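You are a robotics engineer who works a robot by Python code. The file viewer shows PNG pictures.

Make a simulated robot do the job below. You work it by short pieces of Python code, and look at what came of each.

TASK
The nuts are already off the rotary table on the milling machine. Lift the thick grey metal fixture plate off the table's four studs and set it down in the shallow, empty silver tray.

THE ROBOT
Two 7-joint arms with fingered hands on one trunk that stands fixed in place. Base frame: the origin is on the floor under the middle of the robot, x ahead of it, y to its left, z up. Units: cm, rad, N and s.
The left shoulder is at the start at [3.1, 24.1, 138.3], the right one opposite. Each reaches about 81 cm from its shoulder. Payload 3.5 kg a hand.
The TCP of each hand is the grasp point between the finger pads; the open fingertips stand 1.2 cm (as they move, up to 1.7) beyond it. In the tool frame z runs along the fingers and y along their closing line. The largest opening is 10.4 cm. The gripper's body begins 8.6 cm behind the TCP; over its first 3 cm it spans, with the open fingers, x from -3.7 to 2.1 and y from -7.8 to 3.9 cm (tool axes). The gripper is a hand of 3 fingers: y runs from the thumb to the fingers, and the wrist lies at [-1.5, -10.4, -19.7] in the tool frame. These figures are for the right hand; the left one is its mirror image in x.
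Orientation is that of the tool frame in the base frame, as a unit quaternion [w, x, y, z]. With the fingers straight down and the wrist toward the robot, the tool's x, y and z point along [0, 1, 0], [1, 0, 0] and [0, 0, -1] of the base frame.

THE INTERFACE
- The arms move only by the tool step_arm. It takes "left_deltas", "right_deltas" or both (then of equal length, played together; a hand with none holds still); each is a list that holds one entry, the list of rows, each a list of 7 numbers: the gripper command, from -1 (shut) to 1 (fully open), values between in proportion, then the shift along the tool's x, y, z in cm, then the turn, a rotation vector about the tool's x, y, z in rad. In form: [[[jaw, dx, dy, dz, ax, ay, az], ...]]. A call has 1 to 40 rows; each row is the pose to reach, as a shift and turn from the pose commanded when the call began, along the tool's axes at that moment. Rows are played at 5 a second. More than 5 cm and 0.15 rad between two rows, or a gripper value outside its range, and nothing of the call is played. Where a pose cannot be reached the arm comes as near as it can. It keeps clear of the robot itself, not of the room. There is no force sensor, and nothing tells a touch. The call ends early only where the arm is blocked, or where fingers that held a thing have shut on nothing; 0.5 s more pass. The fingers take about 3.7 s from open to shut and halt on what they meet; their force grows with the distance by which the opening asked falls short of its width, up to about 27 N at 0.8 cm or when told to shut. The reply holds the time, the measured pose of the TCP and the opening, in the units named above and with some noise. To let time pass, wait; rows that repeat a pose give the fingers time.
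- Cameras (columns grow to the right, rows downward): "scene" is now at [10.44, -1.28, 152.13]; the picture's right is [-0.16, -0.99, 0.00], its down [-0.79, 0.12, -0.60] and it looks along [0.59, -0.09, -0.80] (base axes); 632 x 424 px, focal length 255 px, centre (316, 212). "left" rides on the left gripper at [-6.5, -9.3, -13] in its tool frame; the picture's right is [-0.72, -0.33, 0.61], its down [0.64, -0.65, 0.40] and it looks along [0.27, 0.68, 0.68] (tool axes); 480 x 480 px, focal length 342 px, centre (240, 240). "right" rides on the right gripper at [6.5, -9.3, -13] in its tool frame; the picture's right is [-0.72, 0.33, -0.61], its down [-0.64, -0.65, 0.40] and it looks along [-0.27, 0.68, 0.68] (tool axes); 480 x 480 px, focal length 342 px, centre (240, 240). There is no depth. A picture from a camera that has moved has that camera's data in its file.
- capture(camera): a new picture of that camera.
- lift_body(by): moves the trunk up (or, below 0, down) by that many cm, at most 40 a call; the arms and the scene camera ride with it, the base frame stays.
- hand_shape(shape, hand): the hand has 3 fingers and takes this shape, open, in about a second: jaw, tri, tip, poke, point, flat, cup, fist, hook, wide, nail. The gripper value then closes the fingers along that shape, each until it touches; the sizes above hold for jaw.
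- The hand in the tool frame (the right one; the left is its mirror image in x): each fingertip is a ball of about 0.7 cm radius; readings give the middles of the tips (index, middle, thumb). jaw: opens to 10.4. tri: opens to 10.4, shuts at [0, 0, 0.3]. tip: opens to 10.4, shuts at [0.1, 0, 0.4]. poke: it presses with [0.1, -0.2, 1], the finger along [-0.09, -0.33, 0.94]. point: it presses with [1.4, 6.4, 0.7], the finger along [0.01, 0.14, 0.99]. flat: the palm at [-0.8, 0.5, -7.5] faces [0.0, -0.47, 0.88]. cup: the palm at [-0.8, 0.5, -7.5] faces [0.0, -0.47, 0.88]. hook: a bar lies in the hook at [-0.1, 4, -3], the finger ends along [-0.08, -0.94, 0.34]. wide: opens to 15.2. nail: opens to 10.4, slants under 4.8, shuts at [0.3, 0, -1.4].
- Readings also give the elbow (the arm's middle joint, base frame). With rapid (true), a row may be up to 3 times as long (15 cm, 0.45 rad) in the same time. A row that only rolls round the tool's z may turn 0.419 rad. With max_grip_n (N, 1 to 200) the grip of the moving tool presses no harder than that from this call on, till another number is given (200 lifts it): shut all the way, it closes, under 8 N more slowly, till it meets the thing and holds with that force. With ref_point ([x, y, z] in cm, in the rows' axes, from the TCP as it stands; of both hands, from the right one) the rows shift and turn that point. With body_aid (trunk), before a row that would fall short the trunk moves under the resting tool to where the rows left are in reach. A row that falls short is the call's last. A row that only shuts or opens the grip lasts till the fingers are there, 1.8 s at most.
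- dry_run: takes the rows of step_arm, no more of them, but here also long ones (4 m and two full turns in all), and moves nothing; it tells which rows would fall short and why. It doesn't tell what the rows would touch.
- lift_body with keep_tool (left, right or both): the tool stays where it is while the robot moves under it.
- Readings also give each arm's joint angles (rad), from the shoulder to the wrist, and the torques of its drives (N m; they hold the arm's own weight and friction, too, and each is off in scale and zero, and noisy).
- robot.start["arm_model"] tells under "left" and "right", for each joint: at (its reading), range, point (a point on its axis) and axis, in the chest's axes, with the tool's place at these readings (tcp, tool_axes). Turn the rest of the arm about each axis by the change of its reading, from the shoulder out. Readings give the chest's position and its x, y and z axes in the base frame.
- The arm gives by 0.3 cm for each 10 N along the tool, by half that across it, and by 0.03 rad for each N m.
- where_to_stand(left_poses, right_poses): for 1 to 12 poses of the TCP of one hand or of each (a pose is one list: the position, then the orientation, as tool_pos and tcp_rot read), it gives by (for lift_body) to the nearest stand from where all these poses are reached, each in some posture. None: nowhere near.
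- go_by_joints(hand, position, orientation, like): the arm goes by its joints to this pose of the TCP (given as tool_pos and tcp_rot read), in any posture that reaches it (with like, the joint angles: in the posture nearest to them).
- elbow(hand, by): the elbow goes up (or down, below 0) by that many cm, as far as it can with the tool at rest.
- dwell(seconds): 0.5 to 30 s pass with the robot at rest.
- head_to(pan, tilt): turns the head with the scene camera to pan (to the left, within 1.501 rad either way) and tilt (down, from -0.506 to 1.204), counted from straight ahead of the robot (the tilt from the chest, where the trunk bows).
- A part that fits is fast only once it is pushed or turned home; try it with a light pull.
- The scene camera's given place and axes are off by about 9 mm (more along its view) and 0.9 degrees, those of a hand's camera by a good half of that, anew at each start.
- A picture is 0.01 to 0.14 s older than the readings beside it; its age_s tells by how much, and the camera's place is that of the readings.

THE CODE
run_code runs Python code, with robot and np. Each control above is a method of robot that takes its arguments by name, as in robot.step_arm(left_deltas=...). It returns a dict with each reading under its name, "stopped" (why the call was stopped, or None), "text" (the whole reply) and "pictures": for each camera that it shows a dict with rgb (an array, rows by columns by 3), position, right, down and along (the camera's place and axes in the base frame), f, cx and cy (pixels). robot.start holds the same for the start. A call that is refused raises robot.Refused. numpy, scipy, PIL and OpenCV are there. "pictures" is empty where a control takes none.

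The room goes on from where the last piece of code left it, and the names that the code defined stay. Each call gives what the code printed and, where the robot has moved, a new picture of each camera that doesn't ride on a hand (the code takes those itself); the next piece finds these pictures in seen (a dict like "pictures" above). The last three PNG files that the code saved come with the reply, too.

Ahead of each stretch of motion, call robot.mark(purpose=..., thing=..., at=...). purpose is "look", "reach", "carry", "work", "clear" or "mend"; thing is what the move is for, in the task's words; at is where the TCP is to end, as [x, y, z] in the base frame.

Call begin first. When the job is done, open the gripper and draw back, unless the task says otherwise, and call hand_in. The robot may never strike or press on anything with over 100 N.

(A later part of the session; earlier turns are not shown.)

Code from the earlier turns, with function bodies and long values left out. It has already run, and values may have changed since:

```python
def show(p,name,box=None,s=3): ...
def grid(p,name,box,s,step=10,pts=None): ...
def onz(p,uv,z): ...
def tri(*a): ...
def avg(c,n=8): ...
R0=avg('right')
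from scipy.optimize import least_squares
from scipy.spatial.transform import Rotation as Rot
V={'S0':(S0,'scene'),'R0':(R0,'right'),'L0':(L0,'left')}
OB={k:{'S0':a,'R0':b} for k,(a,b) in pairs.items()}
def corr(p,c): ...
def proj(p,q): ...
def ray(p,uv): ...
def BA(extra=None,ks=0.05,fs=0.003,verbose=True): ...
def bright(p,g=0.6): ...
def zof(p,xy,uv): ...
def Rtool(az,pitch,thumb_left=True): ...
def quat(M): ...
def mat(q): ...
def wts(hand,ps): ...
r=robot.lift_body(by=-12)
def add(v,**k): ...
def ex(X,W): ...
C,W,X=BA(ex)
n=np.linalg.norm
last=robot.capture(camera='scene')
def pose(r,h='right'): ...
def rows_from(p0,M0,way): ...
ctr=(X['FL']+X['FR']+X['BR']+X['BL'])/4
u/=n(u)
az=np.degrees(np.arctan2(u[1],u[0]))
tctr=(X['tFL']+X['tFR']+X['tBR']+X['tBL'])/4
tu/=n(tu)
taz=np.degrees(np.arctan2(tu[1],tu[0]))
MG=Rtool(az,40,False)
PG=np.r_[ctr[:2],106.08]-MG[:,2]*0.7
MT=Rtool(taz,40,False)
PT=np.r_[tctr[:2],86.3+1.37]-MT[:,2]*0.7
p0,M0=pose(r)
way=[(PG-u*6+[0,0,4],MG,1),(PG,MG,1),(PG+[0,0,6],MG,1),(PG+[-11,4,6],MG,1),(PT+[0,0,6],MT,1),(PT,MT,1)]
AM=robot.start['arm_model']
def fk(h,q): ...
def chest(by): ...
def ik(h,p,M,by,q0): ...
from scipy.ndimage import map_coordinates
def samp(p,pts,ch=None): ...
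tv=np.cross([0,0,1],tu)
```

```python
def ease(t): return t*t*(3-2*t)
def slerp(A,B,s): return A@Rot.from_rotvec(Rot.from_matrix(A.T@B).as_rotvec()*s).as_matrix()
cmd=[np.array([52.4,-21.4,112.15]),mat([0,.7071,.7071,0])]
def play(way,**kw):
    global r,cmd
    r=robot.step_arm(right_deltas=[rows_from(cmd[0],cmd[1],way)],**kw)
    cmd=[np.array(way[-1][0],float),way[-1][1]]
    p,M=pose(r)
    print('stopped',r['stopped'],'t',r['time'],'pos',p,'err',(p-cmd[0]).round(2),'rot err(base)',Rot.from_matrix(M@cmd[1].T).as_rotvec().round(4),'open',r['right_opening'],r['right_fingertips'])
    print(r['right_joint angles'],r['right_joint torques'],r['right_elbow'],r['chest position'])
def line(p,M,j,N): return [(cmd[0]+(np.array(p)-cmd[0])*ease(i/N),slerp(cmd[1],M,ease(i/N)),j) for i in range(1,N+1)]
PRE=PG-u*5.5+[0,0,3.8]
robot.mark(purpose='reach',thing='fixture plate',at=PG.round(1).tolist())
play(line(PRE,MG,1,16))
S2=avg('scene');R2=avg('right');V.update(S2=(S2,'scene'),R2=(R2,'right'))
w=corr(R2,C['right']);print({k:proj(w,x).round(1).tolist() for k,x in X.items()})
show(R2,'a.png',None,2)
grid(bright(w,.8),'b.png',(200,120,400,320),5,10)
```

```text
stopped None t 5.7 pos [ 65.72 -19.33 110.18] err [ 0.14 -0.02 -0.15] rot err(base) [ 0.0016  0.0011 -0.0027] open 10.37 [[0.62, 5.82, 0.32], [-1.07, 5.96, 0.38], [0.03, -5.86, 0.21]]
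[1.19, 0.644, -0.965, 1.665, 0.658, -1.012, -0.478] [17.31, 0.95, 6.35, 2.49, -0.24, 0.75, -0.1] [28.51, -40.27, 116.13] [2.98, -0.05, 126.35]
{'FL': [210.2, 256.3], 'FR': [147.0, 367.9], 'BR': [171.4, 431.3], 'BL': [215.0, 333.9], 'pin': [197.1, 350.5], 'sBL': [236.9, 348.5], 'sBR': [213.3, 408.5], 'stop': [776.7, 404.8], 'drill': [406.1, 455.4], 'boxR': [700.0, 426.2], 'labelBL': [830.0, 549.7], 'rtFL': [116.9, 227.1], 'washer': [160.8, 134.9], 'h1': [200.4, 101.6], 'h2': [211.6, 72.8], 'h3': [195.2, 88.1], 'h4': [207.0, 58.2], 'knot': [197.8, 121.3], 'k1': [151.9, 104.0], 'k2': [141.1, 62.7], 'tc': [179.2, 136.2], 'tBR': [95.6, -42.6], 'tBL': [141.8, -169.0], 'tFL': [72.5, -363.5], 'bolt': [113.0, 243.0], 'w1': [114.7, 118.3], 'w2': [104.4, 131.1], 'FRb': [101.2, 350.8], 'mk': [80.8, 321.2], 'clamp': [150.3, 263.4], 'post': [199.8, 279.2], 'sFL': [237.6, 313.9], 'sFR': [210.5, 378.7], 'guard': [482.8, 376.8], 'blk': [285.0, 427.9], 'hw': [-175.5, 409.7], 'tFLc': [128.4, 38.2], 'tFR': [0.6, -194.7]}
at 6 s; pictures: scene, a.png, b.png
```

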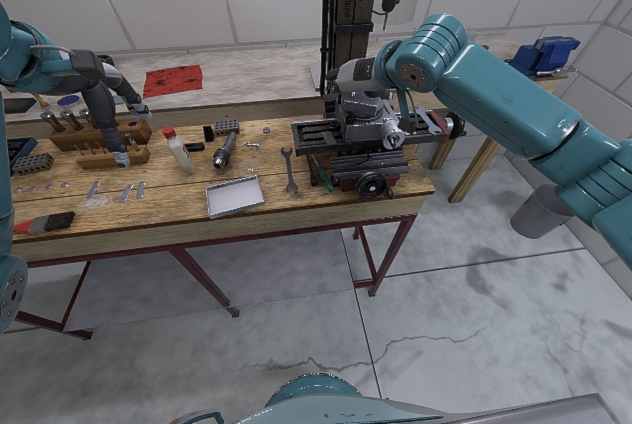

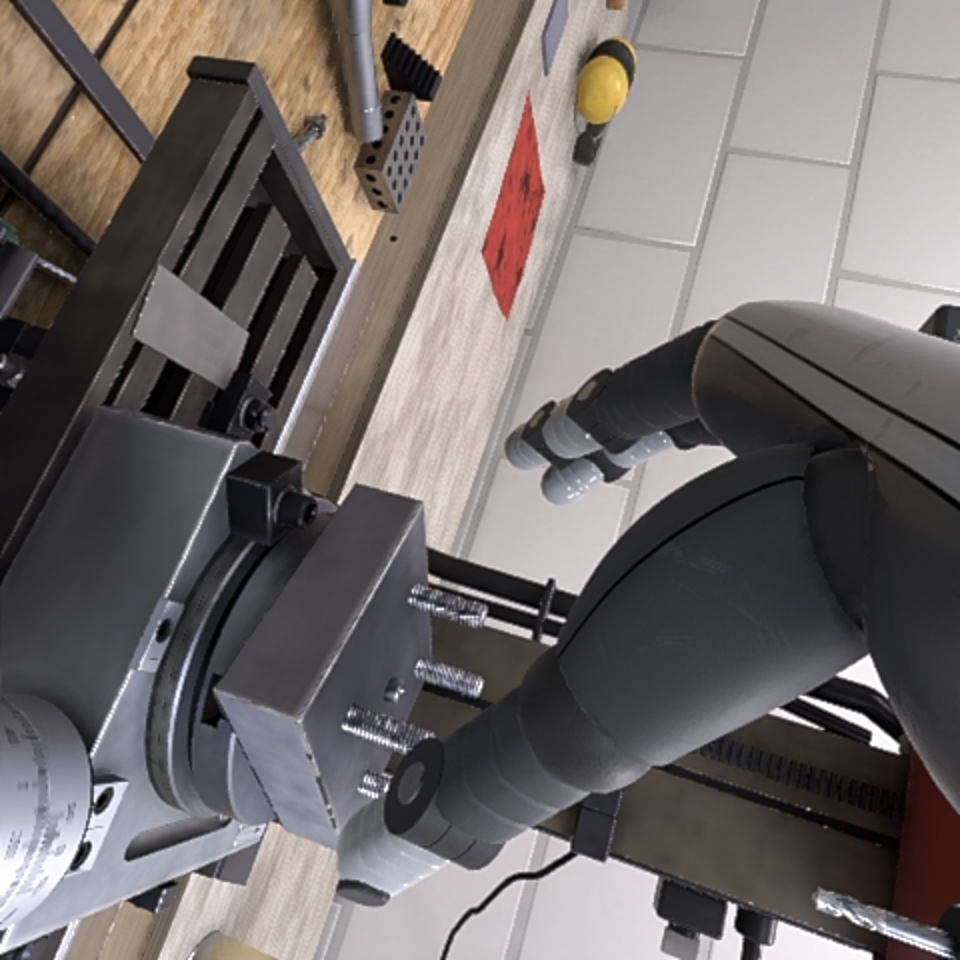

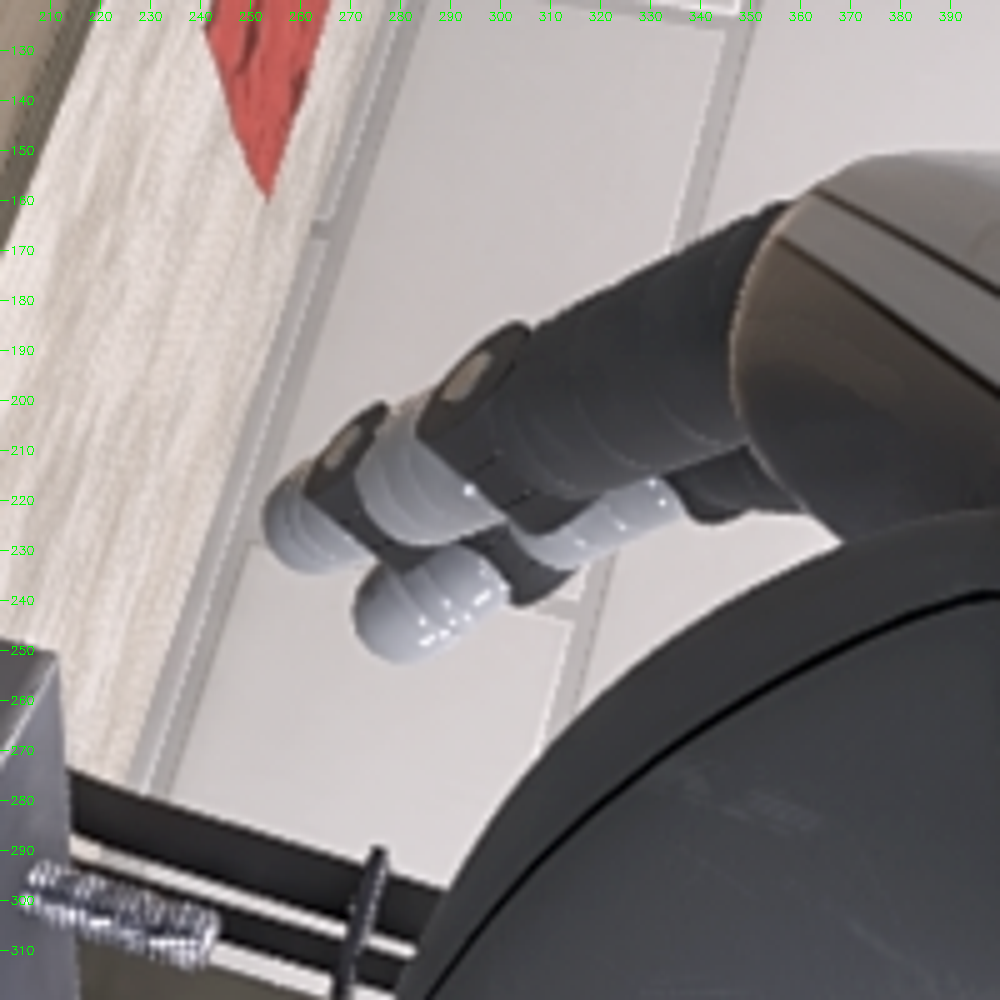

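```python
grid(bright(w,.8),'a.png',(95,230,255,345),7,10)
grid(bright(w,.8),'b.png',(95,325,255,460),7,10)
grid(bright(w,.8),'c.png',(85,20,225,140),7,10)
p,M=pose(r)
print([proj(w,p+M@np.array(t)).round(1) for t in r['right_fingertips']],[proj(R2,p+M@np.array(t)).round(1) for t in r['right_fingertips']])
for i in range(3):
    q=robot.capture(camera='right')['pictures']['right'];print(q['position'],q['along'])
print(M.T@(R2['position']-p),M.T@R2['right'],M.T@R2['down'],M.T@R2['along'])
```

```text
[array([256.5, 226.6]), array([275.2, 243.2]), array([178.5, 425.6])] [array([255.4, 227.8]), array([274.4, 244.3]), array([177.8, 428.6])]
[ 48.91 -21.09 113.62] [ 0.9294  0.2879 -0.2307]
[ 48.91 -21.09 113.62] [ 0.9294  0.2879 -0.2307]
[ 48.91 -21.09 113.62] [ 0.9294  0.2879 -0.2307]
[  6.44015771  -9.32663899 -13.00174888] [-0.71886938  0.32606359 -0.61389161] [-0.64125969 -0.65181472  0.4047534 ] [-0.26822467  0.68463443  0.67766104]
at 6 s; pictures: a.png, b.png, c.png
```

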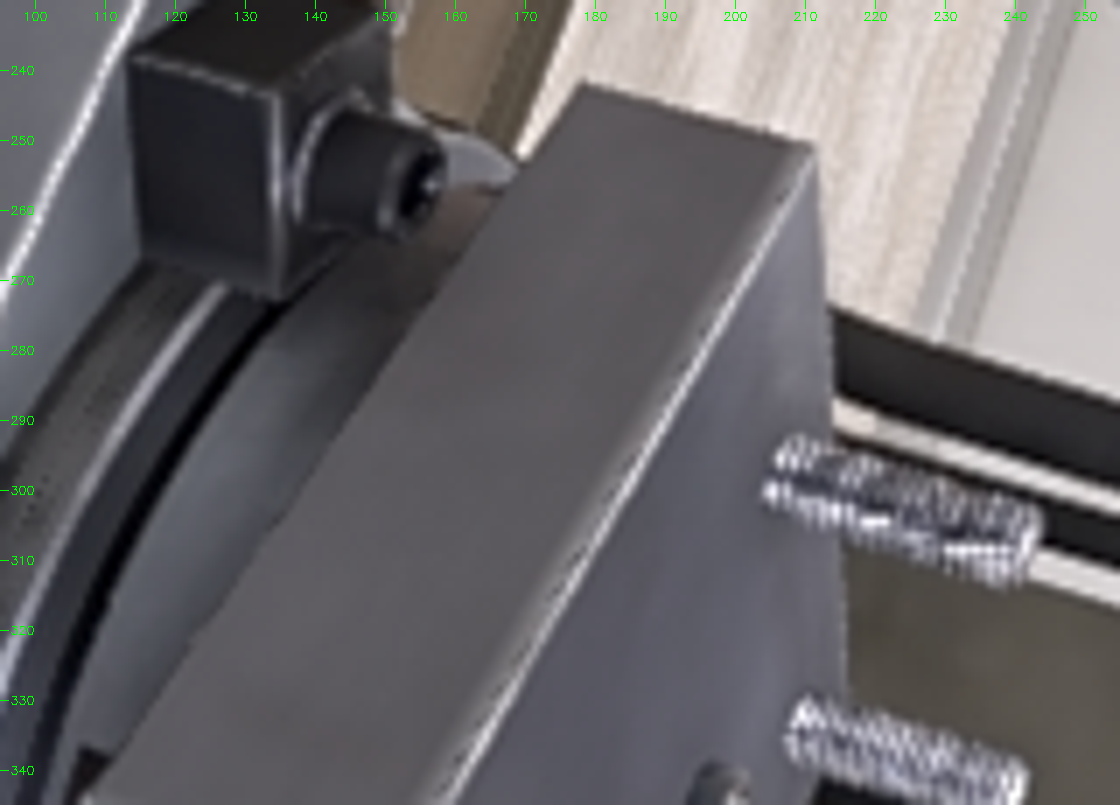

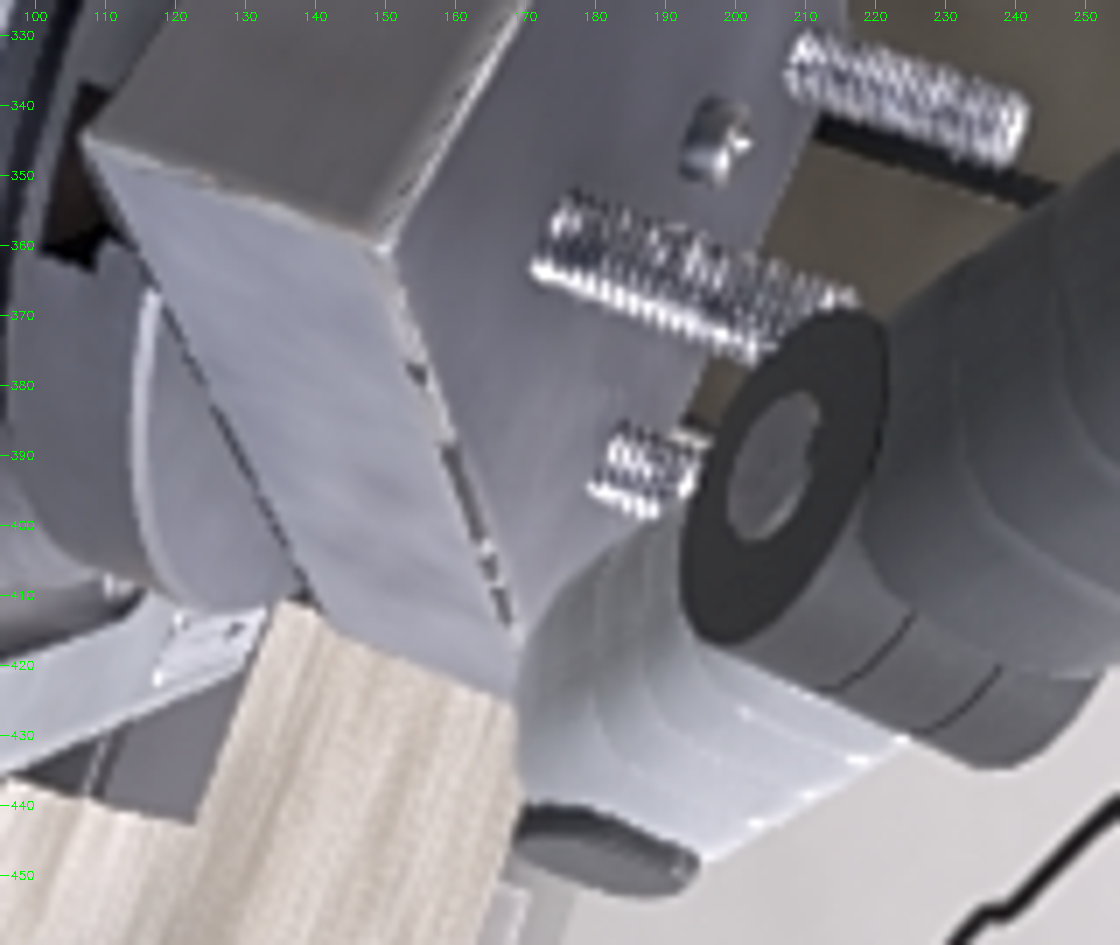

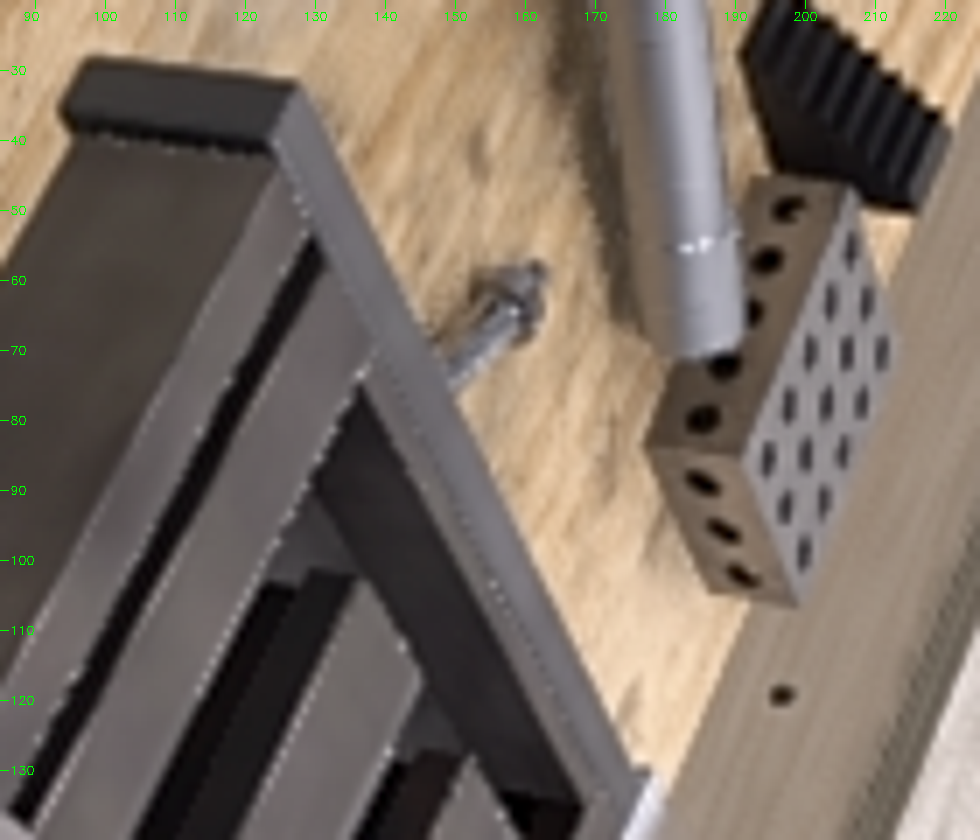

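```python
add('R2',FL=(211.8,250.7),FR=(150.7,361.5),FRb=(106.3,344.5),FLb=(178,241.7),BRb=(141.5,413.5),pin=(200,346),sFL=(241.3,308.5),sBL=(239.5,343.7),clamp=(154.5,256.5),mk=(82,314.5),
 h1=(199.7,99),h2=(210.8,70.3),h3=(194.6,85.5),h4=(206.4,55.3),knot=(196.6,119.3),tFLc=(127.7,31.7),drill=(407,450))
add('R1',FLb=(210.3,160))
ex0=ex
def ex2(X,W):
    r=ex0(X,W)
    r+=list((X['FL']-X['FLb'])[:2]/0.03)+[(X['FLb'][2]-X['FRb'][2])/0.03]
    r+=list((proj(W['R2'],np.r_[X['BR'][:2],X['FRb'][2]])-(141.5,413.5))/0.7)
    return r
OB.pop('BRb')
C,W,X=BA(ex2)
ctr=(X['FL']+X['FR']+X['BR']+X['BL'])/4
u=(X['BR']+X['BL']-X['FR']-X['FL']);u[2]=0;u/=n(u);az=np.degrees(np.arctan2(u[1],u[0]));print(ctr,az)
print('plate',n(X['FL']-X['FR']),n(X['FR']-X['BR']),X['FR'][2]-X['FRb'][2],'tray',n(X['tFL']-X['tFR']),n(X['tFR']-X['tBR']))
print([proj(W['R2'],p+M@np.array(t)).round(1) for t in r['right_fingertips']])
```

```text
cost 30.4631228464207
scene [ 0.2919 -0.0747  0.752  -0.0042 -0.0044 -0.0042  0.0233  0.0013]
right [-0.3288 -0.0553 -0.2763 -0.0147  0.0034 -0.0114  0.0033 -0.0014]
left [ 1.630e-01  4.030e-02 -3.647e-01  1.200e-03 -2.600e-03  1.010e-02
 -2.020e-02  2.000e-04]
FL [ 68.09 -16.57 107.26] [0.21 0.12 0.25] {'S0': (0.2, 0.1), 'R0': (-0.2, 0.1), 'R1': (0.3, 0.4), 'S1': (0.3, 0.4), 'R2': (0.8, 0.1)}
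FR [ 64.61 -23.22 107.29] [0.2  0.12 0.25] {'S0': (-0.2, 0.3), 'R0': (0.4, -0.1), 'S1': (0.1, 0.2), 'R2': (-0.1, -0.3)}
BR [ 72.74 -27.47 107.28] [0.23 0.13 0.25] {'S0': (-0.5, 0.5), 'R0': (-0.4, 0.1)}
BL [ 76.21 -20.81 107.27] [0.23 0.13 0.25] {'S0': (0.1, -0.6), 'R0': (0.5, 0.1)}
pin [ 71.13 -22.15 107.62] [0.24 0.13 0.25] {'S0': (0.1, -0.3), 'R0': (-0.1, -0.0), 'R1': (0.5, 0.0), 'S1': (0.1, 0.2), 'R2': (-0.1, -0.3)}
sBL [ 74.33 -21.27 109.59] [0.23 0.13 0.25] {'S0': (-0.6, -0.0), 'R0': (0.3, 0.1), 'R1': (0.1, 0.1), 'S1': (0.1, 0.2), 'R2': (0.1, -0.0)}
sBR [ 72.17 -25.18 109.59] [0.23 0.14 0.25] {'S0': (0.1, -0.6), 'R0': (-0.3, 0.4), 'R1': (-0.2, 0.1), 'S1': (-0.2, -0.4)}
stop [ 66.17 -16.69 132.28] [0.6  0.14 0.27] {'S0': (0.2, -0.2), 'R0': (-0.2, -0.0)}
drill [ 69.68 -23.63 120.13] [0.2  0.13 0.25] {'S0': (0.1, 0.4), 'R0': (0.5, -0.2), 'R1': (0.0, 0.2), 'R2': (0.1, -0.2)}
boxR [ 66.35 -18.31 129.98] [0.82 0.19 0.35] {'S0': (-0.1, 0.1), 'R0': (0.1, -0.0)}
labelBL [ 64.36 -21.2  131.4 ] [1.02 0.34 0.37] {'S0': (0.4, -0.1), 'R0': (-0.2, -0.1)}
rtFL [ 65.12 -17.   102.5 ] [0.29 0.14 0.35] {'S0': (0.5, 0.2), 'R0': (-0.0, -0.1), 'S1': (-0.2, -0.1)}
washer [88.98  3.78 87.04] [0.3  0.18 0.31] {'S0': (-0.0, -0.1), 'R0': (-0.0, 0.3), 'L0': (-0.1, -0.1), 'R1': (-0.1, -0.1), 'S1': (-0.0, -0.0), 'L1': (-0.0, -0.0)}
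h1 [93.12 13.86 88.6 ] [0.26 0.21 0.29] {'S0': (0.1, 0.1), 'R0': (-0.1, 0.0), 'L0': (-0.2, 0.1), 'S1': (0.2, 0.1), 'L1': (-0.1, -0.0), 'R2': (0.1, 0.0)}
h2 [92.86 19.74 88.6 ] [0.26 0.23 0.29] {'S0': (0.0, -0.0), 'R0': (-0.3, 0.0), 'L0': (-0.1, -0.1), 'S1': (0.2, -0.1), 'L1': (0.0, -0.1), 'R2': (0.1, 0.0)}
h3 [89.98 13.72 88.6 ] [0.25 0.21 0.29] {'S0': (-0.2, 0.0), 'R0': (-0.0, 0.2), 'L0': (-0.0, -0.1), 'S1': (0.1, 0.1), 'L1': (-0.2, -0.1), 'R2': (-0.0, -0.0)}
h4 [89.66 19.58 88.6 ] [0.25 0.23 0.29] {'S0': (-0.3, 0.1), 'L0': (-0.0, 0.0), 'S1': (0.0, -0.0), 'L1': (0.1, -0.1), 'R2': (-0.1, 0.1)}
knot [106.11  18.98  82.54] [0.39 0.28 0.37] {'S0': (0.1, 0.1), 'R0': (0.2, -0.1), 'L0': (0.1, 0.1), 'S1': (0.1, -0.0), 'L1': (0.0, 0.2), 'R2': (0.2, -0.0)}
k1 [84.97  5.84 86.4 ] [0.28 0.17 0.31] {'S0': (-0.0, -0.2), 'R0': (0.1, 0.0), 'L0': (-0.0, -0.3), 'R1': (-0.1, -0.2), 'S1': (0.2, 0.4), 'L1': (0.0, 0.1)}
k2 [79.1   7.18 86.85] [0.25 0.17 0.3 ] {'S0': (-0.1, 0.2), 'R0': (-0.2, 0.3), 'L0': (-0.2, -0.1), 'R1': (-0.1, 0.2), 'S1': (0.1, -0.2), 'L1': (-0.2, -0.3)}
tc [75.87 -3.95 97.58] [0.28 0.15 0.31] {'S0': (-0.4, 0.3), 'R0': (0.2, -0.3), 'L0': (0.5, 0.2), 'R1': (0.5, -0.1), 'S1': (-0.2, 0.2)}
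tBR [67.18  7.24 87.68] [0.28 0.16 0.37] {'S0': (-0.2, -0.1), 'L0': (-0.1, -0.3), 'S1': (-0.1, 0.0), 'L1': (0.2, -0.1)}
tBL [64.63 20.93 87.68] [0.28 0.19 0.37] {'S0': (-0.0, -0.1), 'L0': (0.0, 0.1), 'S1': (0.1, -0.1), 'L1': (0.2, 0.2)}
tFL [54.8  19.09 87.68] [0.25 0.18 0.37] {'S0': (-0.0, 0.0), 'L0': (-0.2, -0.2), 'S1': (0.0, 0.2), 'L1': (0.1, 0.2)}
bolt [ 87.48 -13.97  88.07] [0.56 0.19 0.61] {'R0': (0.4, -0.5), 'L0': (0.4, 0.5)}
w1 [79.13 -1.26 86.99] [0.38 0.18 0.42] {'S0': (0.2, -0.2), 'L0': (0.1, 0.3), 'S1': (0.0, -0.1), 'L1': (-0.0, 0.1)}
w2 [78.69 -3.44 86.89] [0.4  0.18 0.44] {'S0': (-0.1, 0.1), 'L0': (-0.4, 0.3), 'S1': (0.2, 0.0), 'L1': (0.2, -0.3)}
FRb [ 64.61 -23.21 104.88] [0.2  0.12 0.25] {'R1': (0.5, -0.4), 'R0': (-0.0, 0.3), 'S1': (-0.1, -0.4), 'S0': (-0.1, -0.7), 'R2': (-0.2, 0.2)}
mk [ 65.27 -22.33 102.62] [0.25 0.12 0.27] {'R1': (-0.5, -0.1), 'R0': (0.1, 0.2), 'R2': (0.1, 0.2)}
clamp [ 66.36 -18.2  104.66] [0.23 0.12 0.26] {'R1': (0.1, -0.1), 'R0': (-0.4, 0.0), 'R2': (-0.0, 0.1)}
post [ 74.99 -17.1  104.87] [0.46 0.14 0.4 ] {'R1': (-0.0, -0.0), 'R0': (0.0, 0.0)}
sFL [ 70.35 -19.18 109.6 ] [0.22 0.13 0.25] {'R1': (0.2, -0.1), 'R0': (-0.1, -0.0), 'R2': (-0.4, -0.1)}
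sFR [ 68.31 -23.14 109.59] [0.22 0.13 0.25] {'R1': (0.5, -0.5), 'R0': (-0.4, 0.5)}
guard [ 68.34 -18.8  122.61] [0.26 0.13 0.25] {'R1': (-0.1, -0.2), 'R0': (0.2, 0.2)}
blk [ 85.96 -27.07 114.42] [0.51 0.2  0.31] {'R1': (0.1, 0.1), 'R0': (-0.1, -0.1)}
hw [ 57.03 -25.95 101.88] [0.25 0.17 0.35] {'R1': (-0.2, 0.1), 'R0': (0.3, 0.2), 'S1': (-0.2, -0.1)}
tFLc [64.55 -4.29 97.61] [0.21 0.14 0.27] {'R1': (-0.3, 0.4), 'R0': (-0.2, -0.1), 'R2': (0.3, 0.3)}
tFR [57.34  5.4  87.68] [0.26 0.16 0.37] {'S1': (0.0, 0.0), 'S0': (-0.2, 0.0)}
FLb [ 68.09 -16.59 104.89] [0.21 0.12 0.25] {'R2': (-0.5, -0.0), 'R1': (-0.8, -1.2)}
[ 70.41468734 -22.01777738 107.27432419] -27.568111826746886
plate 7.507285016116217 9.169661040285956 2.406517588666631 tray 13.920939392940765 10.004179457942351
[array([259.5, 224.1]), array([277.8, 240.5]), array([184.7, 419.1])]
at 6 s; pictures: none, as the robot has not moved
```

```python
MG=Rtool(az+0.1,40,False); PG=np.r_[ctr[:2],106.54]-u*0.35
bias=np.array([0.12,-0.02,-0.12])
way=line(PG-bias,MG,1,10); way=[(p,M,1-0.18*(i+1)/10) for i,(p,M,j) in enumerate(way)]
play(way)
S3=avg('scene');R3=avg('right');V.update(S3=(S3,'scene'),R3=(R3,'right'))
w=corr(R3,C['right']);print({k:proj(w,x).round(1).tolist() for k,x in X.items() if k in ['FL','FR','BR','BL','FRb','FLb','pin','sFL','sBL','clamp','drill']})
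p,M=pose(r);tips=[p+M@np.array(t) for t in r['right_fingertips']];print(np.round(tips,2))
show(R3,'a.png',None,2)
grid(bright(w,.8),'b.png',(90,200,330,470),4,10,pts=tips+[X[k] for k in ['FL','FR','BR','FRb','FLb']])
grid(bright(S3,.8),'c.png',(320,30,440,155),8,10)
```

```text
stopped None t 8.0 pos [ 69.97 -21.91 106.59] err [-0.01 -0.07 -0.07] rot err(base) [ 0.0016  0.0011 -0.001 ] open 9.43 [[0.6, 5.38, 0.37], [-1.1, 5.54, 0.39], [-0.02, -5.46, 0.32]]
[1.185, 0.597, -0.983, 1.407, 0.724, -0.826, -0.634] [19.49, 1.51, 6.35, 3.05, -0.16, 0.8, -0.03] [29.16, -38.9, 115.49] [2.99, -0.05, 126.35]
{'FL': [280.7, 194.6], 'FR': [226.3, 320.7], 'BR': [228.3, 416.0], 'BL': [267.2, 303.8], 'pin': [260.5, 315.7], 'sBL': [300.1, 317.3], 'drill': [555.2, 442.4], 'FRb': [162.8, 300.2], 'clamp': [213.0, 196.6], 'sFL': [312.5, 268.8], 'FLb': [234.8, 185.0]}
[[ 72.37 -17.09 105.9 ]
 [ 73.42 -17.46 107.19]
 [ 67.68 -26.87 106.39]]
at 8 s; pictures: scene, a.png, b.png, c.png
```

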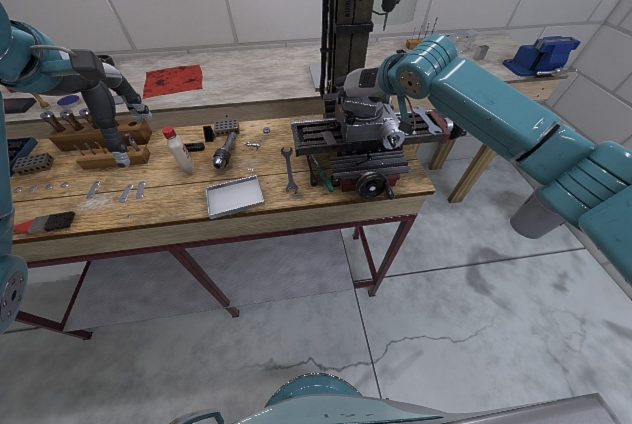

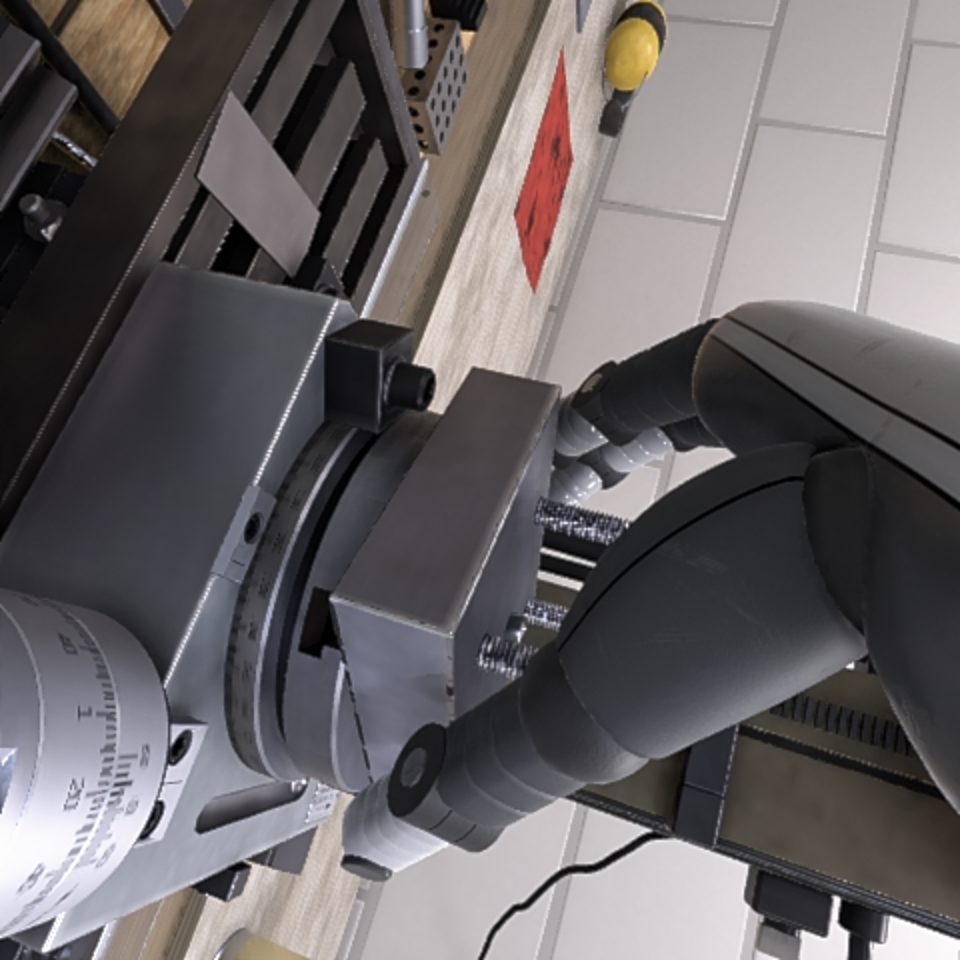

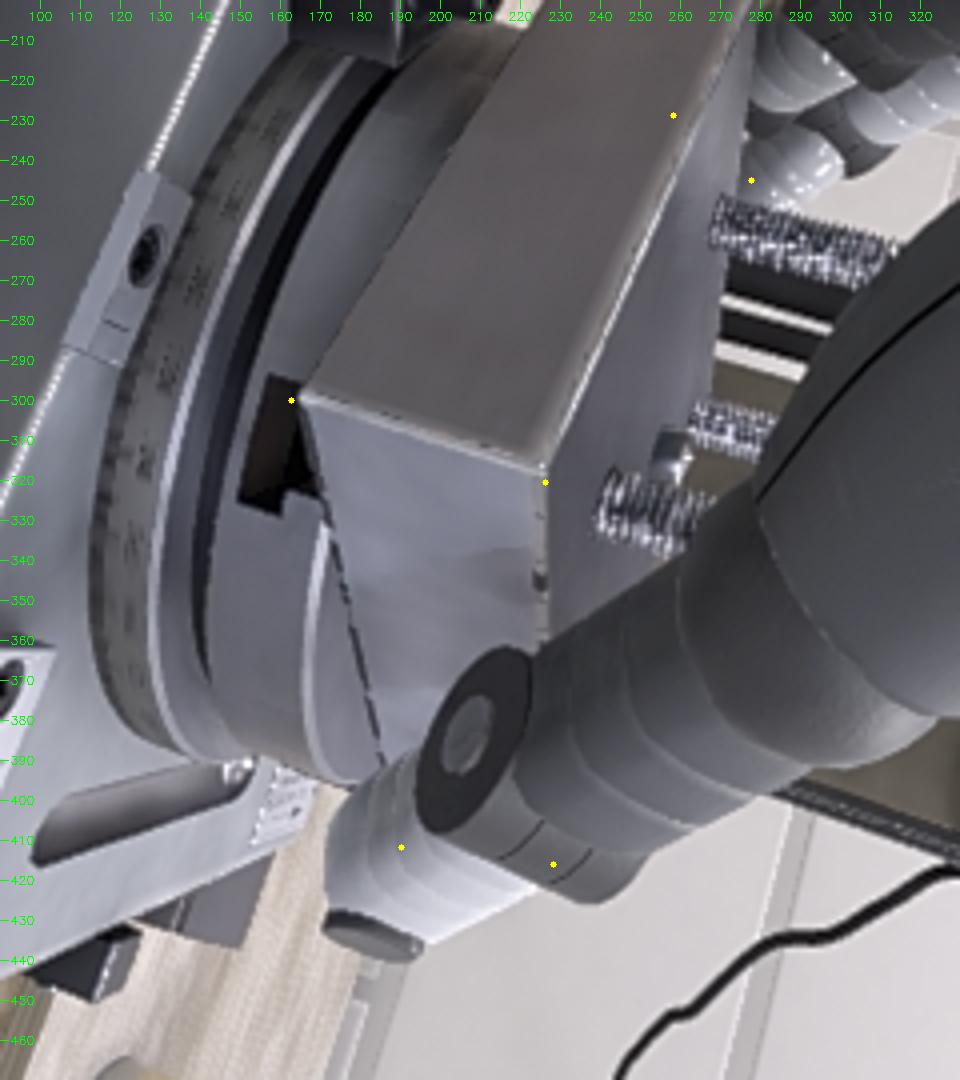

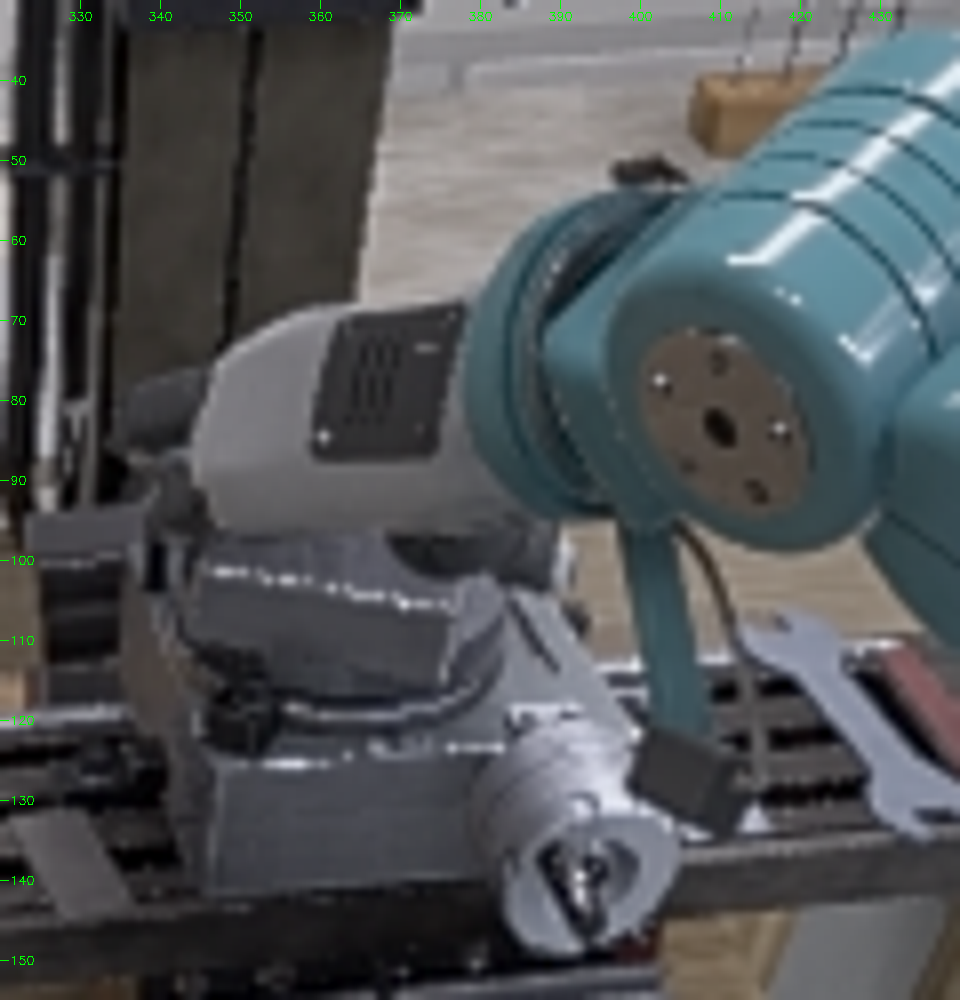

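```python
grid(bright(w,.8),'a.png',(200,170,320,280),8,10)
grid(bright(w,.8),'b.png',(150,280,270,400),8,10)
add('R3',FL=(280.5,192.6),FR=(226.8,318.3),FRb=(164.3,299.3),FLb=(236,183.5),mk=(126,263.7),clamp=(214,193.5),knot=(213,97))
C,W,X=BA(ex2,verbose=False)
ctr=(X['FL']+X['FR']+X['BR']+X['BL'])/4
u=(X['BR']+X['BL']-X['FR']-X['FL']);u[2]=0;u/=n(u);az=np.degrees(np.arctan2(u[1],u[0]));print(ctr,az,X['FRb'],C['right'])
v_=np.cross([0,0,1],u)
print('plate',n(X['FL']-X['FR']),n(X['FR']-X['BR']),X['FR'][2]-X['FRb'][2])
def tcp_cam(Rp):
    Mc=np.array([Rp['right'],Rp['down'],Rp['along']]).T; M=Mc@CT.T
    return Rp['position']-M@np.array([6.5,-9.3,-13.]),M
CT=mat([0,.7071,.7071,0]).T@np.array([R0['right'],R0['down'],R0['along']]).T
pc,Mc=tcp_cam(R3);print(pc,p)
for t in r['right_fingertips']:
    d=(p+pc)/2+M@np.array(t)-ctr;print(round(d@u,2),round(d@v_,2),round(d[2],2))
```

```text
[ 70.32996244 -22.03194346 107.29542537] -27.603241711260903 [ 64.53835643 -23.21406814 104.94838601] [-0.34416015  0.02571074 -0.21088497 -0.01358414  0.00393394 -0.01014799
  0.00144315 -0.0014938 ]
plate 7.463412438570128 9.145543401371743 2.3582627489069523
[ 70.12853105 -21.89709127 106.52249659] [ 69.97 -21.91 106.59]
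-0.42 5.36 -1.43
0.69 5.52 -0.14
-0.04 -5.48 -0.94
at 8 s; pictures: a.png, b.png
```

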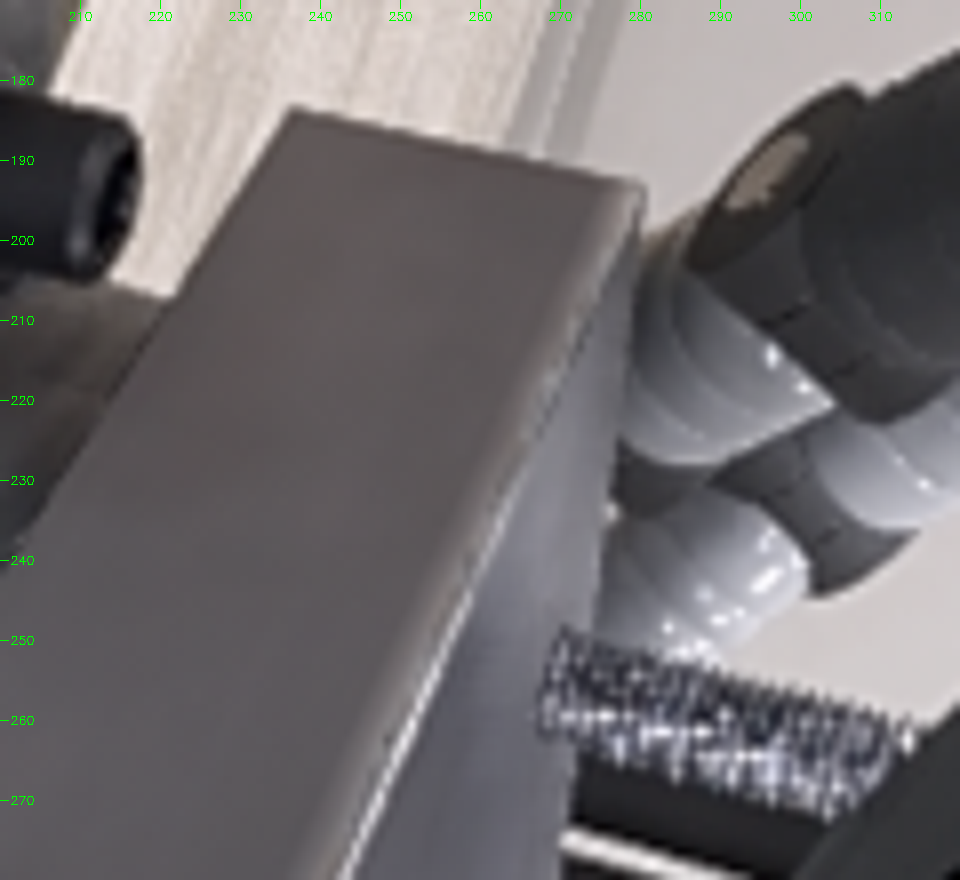

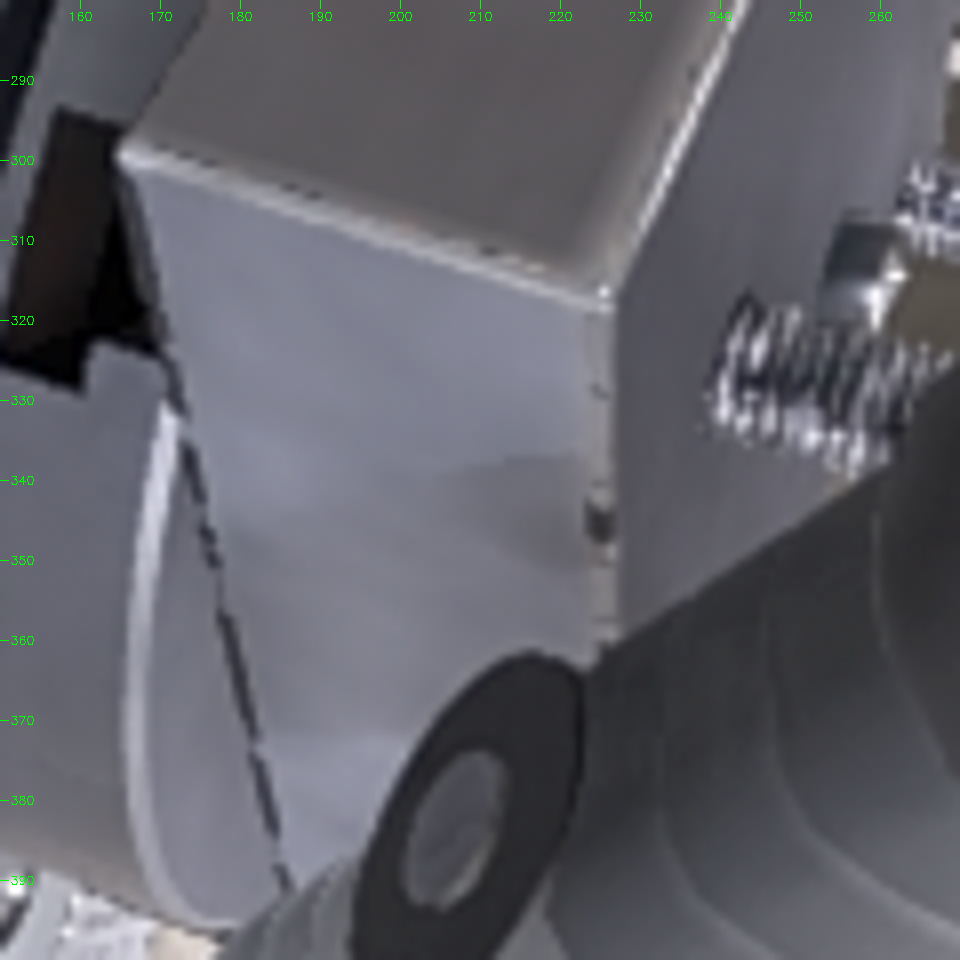

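```python
pg=cmd[0]+[0,0,-0.28]+u*0.05+v_*0.03
play([(pg,MG,0.75),(pg,MG,-1),(pg,MG,-1)])
R4=avg('right');w=corr(R4,C['right'])
p,M=pose(r);tips=[p+M@np.array(t) for t in r['right_fingertips']];print(np.round(tips,2),tcp_cam(R4)[0])
show(R4,'a.png',None,2)
grid(bright(w,.8),'b.png',(120,170,340,440),4,10,pts=tips+[X[k] for k in ['FL','FR','BR','FRb','FLb']])
```

```text
stopped None t 10.3 pos [ 70.08 -21.86 106.3 ] err [ 0.04 -0.03 -0.08] rot err(base) [ 0.0029  0.0027 -0.003 ] open 6.91 [[0.54, 4.5, 0.49], [-1.1, 4.48, 0.37], [-0.03, -3.88, 0.34]]
[1.18, 0.597, -0.984, 1.405, 0.716, -0.824, -0.63] [19.32, 0.4, 5.93, 3.4, -0.07, 0.85, 0.06] [29.24, -38.88, 115.25] [2.98, -0.06, 126.35]
[[ 72.19 -17.88 105.58]
 [ 73.04 -18.35 106.91]
 [ 68.53 -25.43 106.1 ]] [ 70.11064556 -22.04868901 106.18338263]
at 10 s; pictures: scene, a.png, b.png
```

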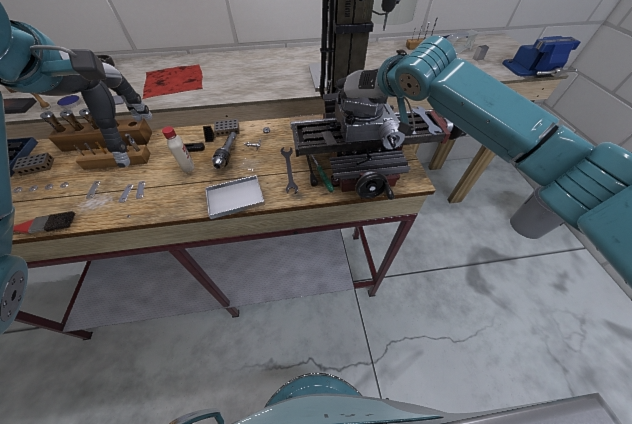

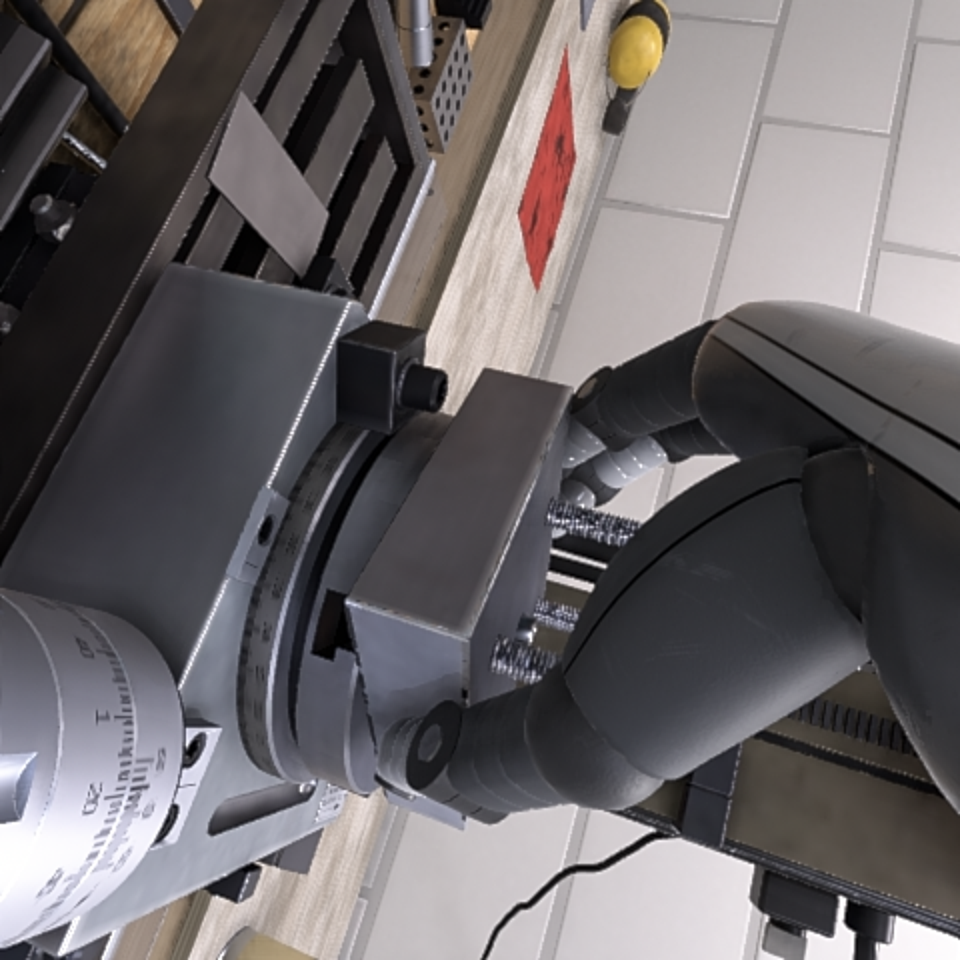

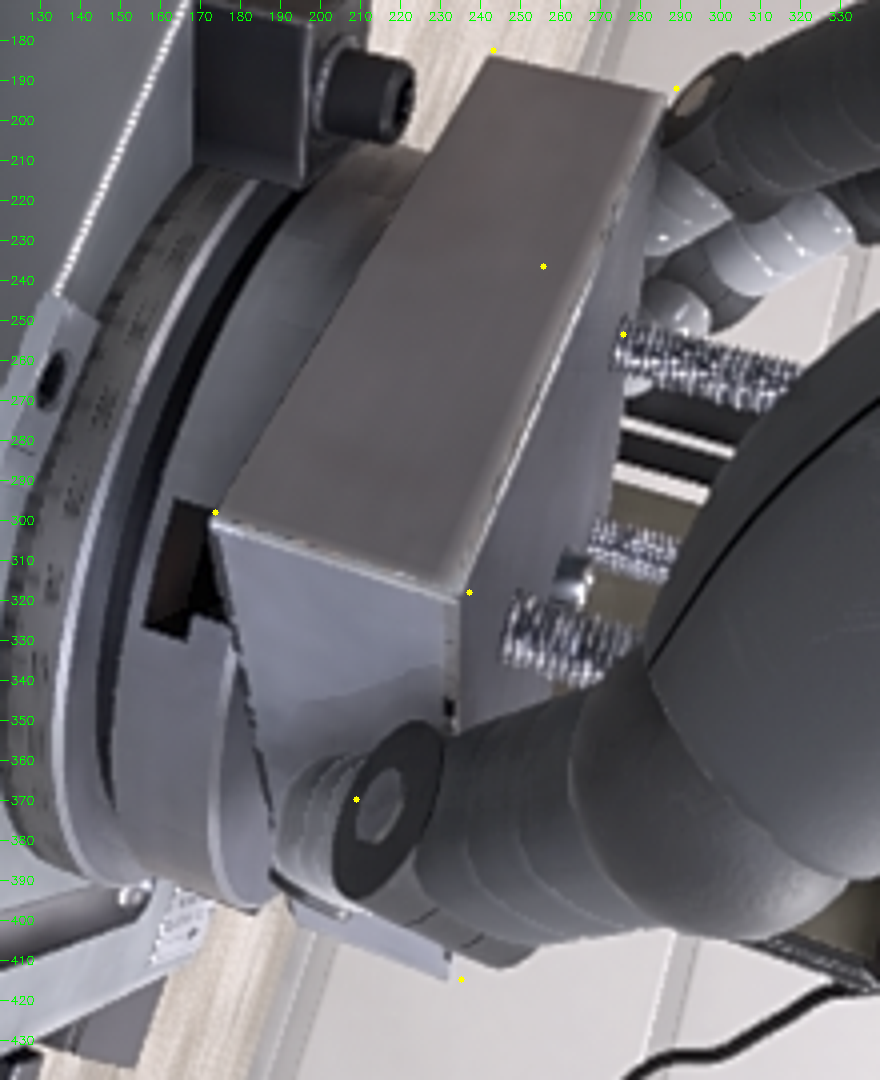

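```python
G=[cmd[0].copy(),cmd[1].copy()];rG=r
robot.mark(purpose='carry',thing='fixture plate',at=[60.6,13.0,87.8])
play(line(G[0]+[0,0,1.5],MG,-1,6))
R5=avg('right');w=corr(R5,C['right'])
print(tcp_cam(R5)[0])
show(R5,'a.png',None,2)
grid(bright(w,.8),'b.png',(120,170,340,440),4,10)
```

```text
stopped None t 11.7 pos [ 70.24 -21.88 107.7 ] err [ 0.2  -0.05 -0.18] rot err(base) [0.0012 0.0031 0.0005] open 6.85 [[0.54, 4.5, 0.49], [-1.1, 4.48, 0.37], [0.1, -3.98, 0.29]]
[1.204, 0.599, -0.979, 1.408, 0.742, -0.848, -0.642] [24.42, -0.44, 9.31, 4.49, -0.88, 1.93, -0.12] [29.52, -38.91, 115.98] [3.13, -0.02, 126.39]
[ 70.26210639 -21.9589257  107.69767281]
at 12 s; pictures: scene, a.png, b.png
```

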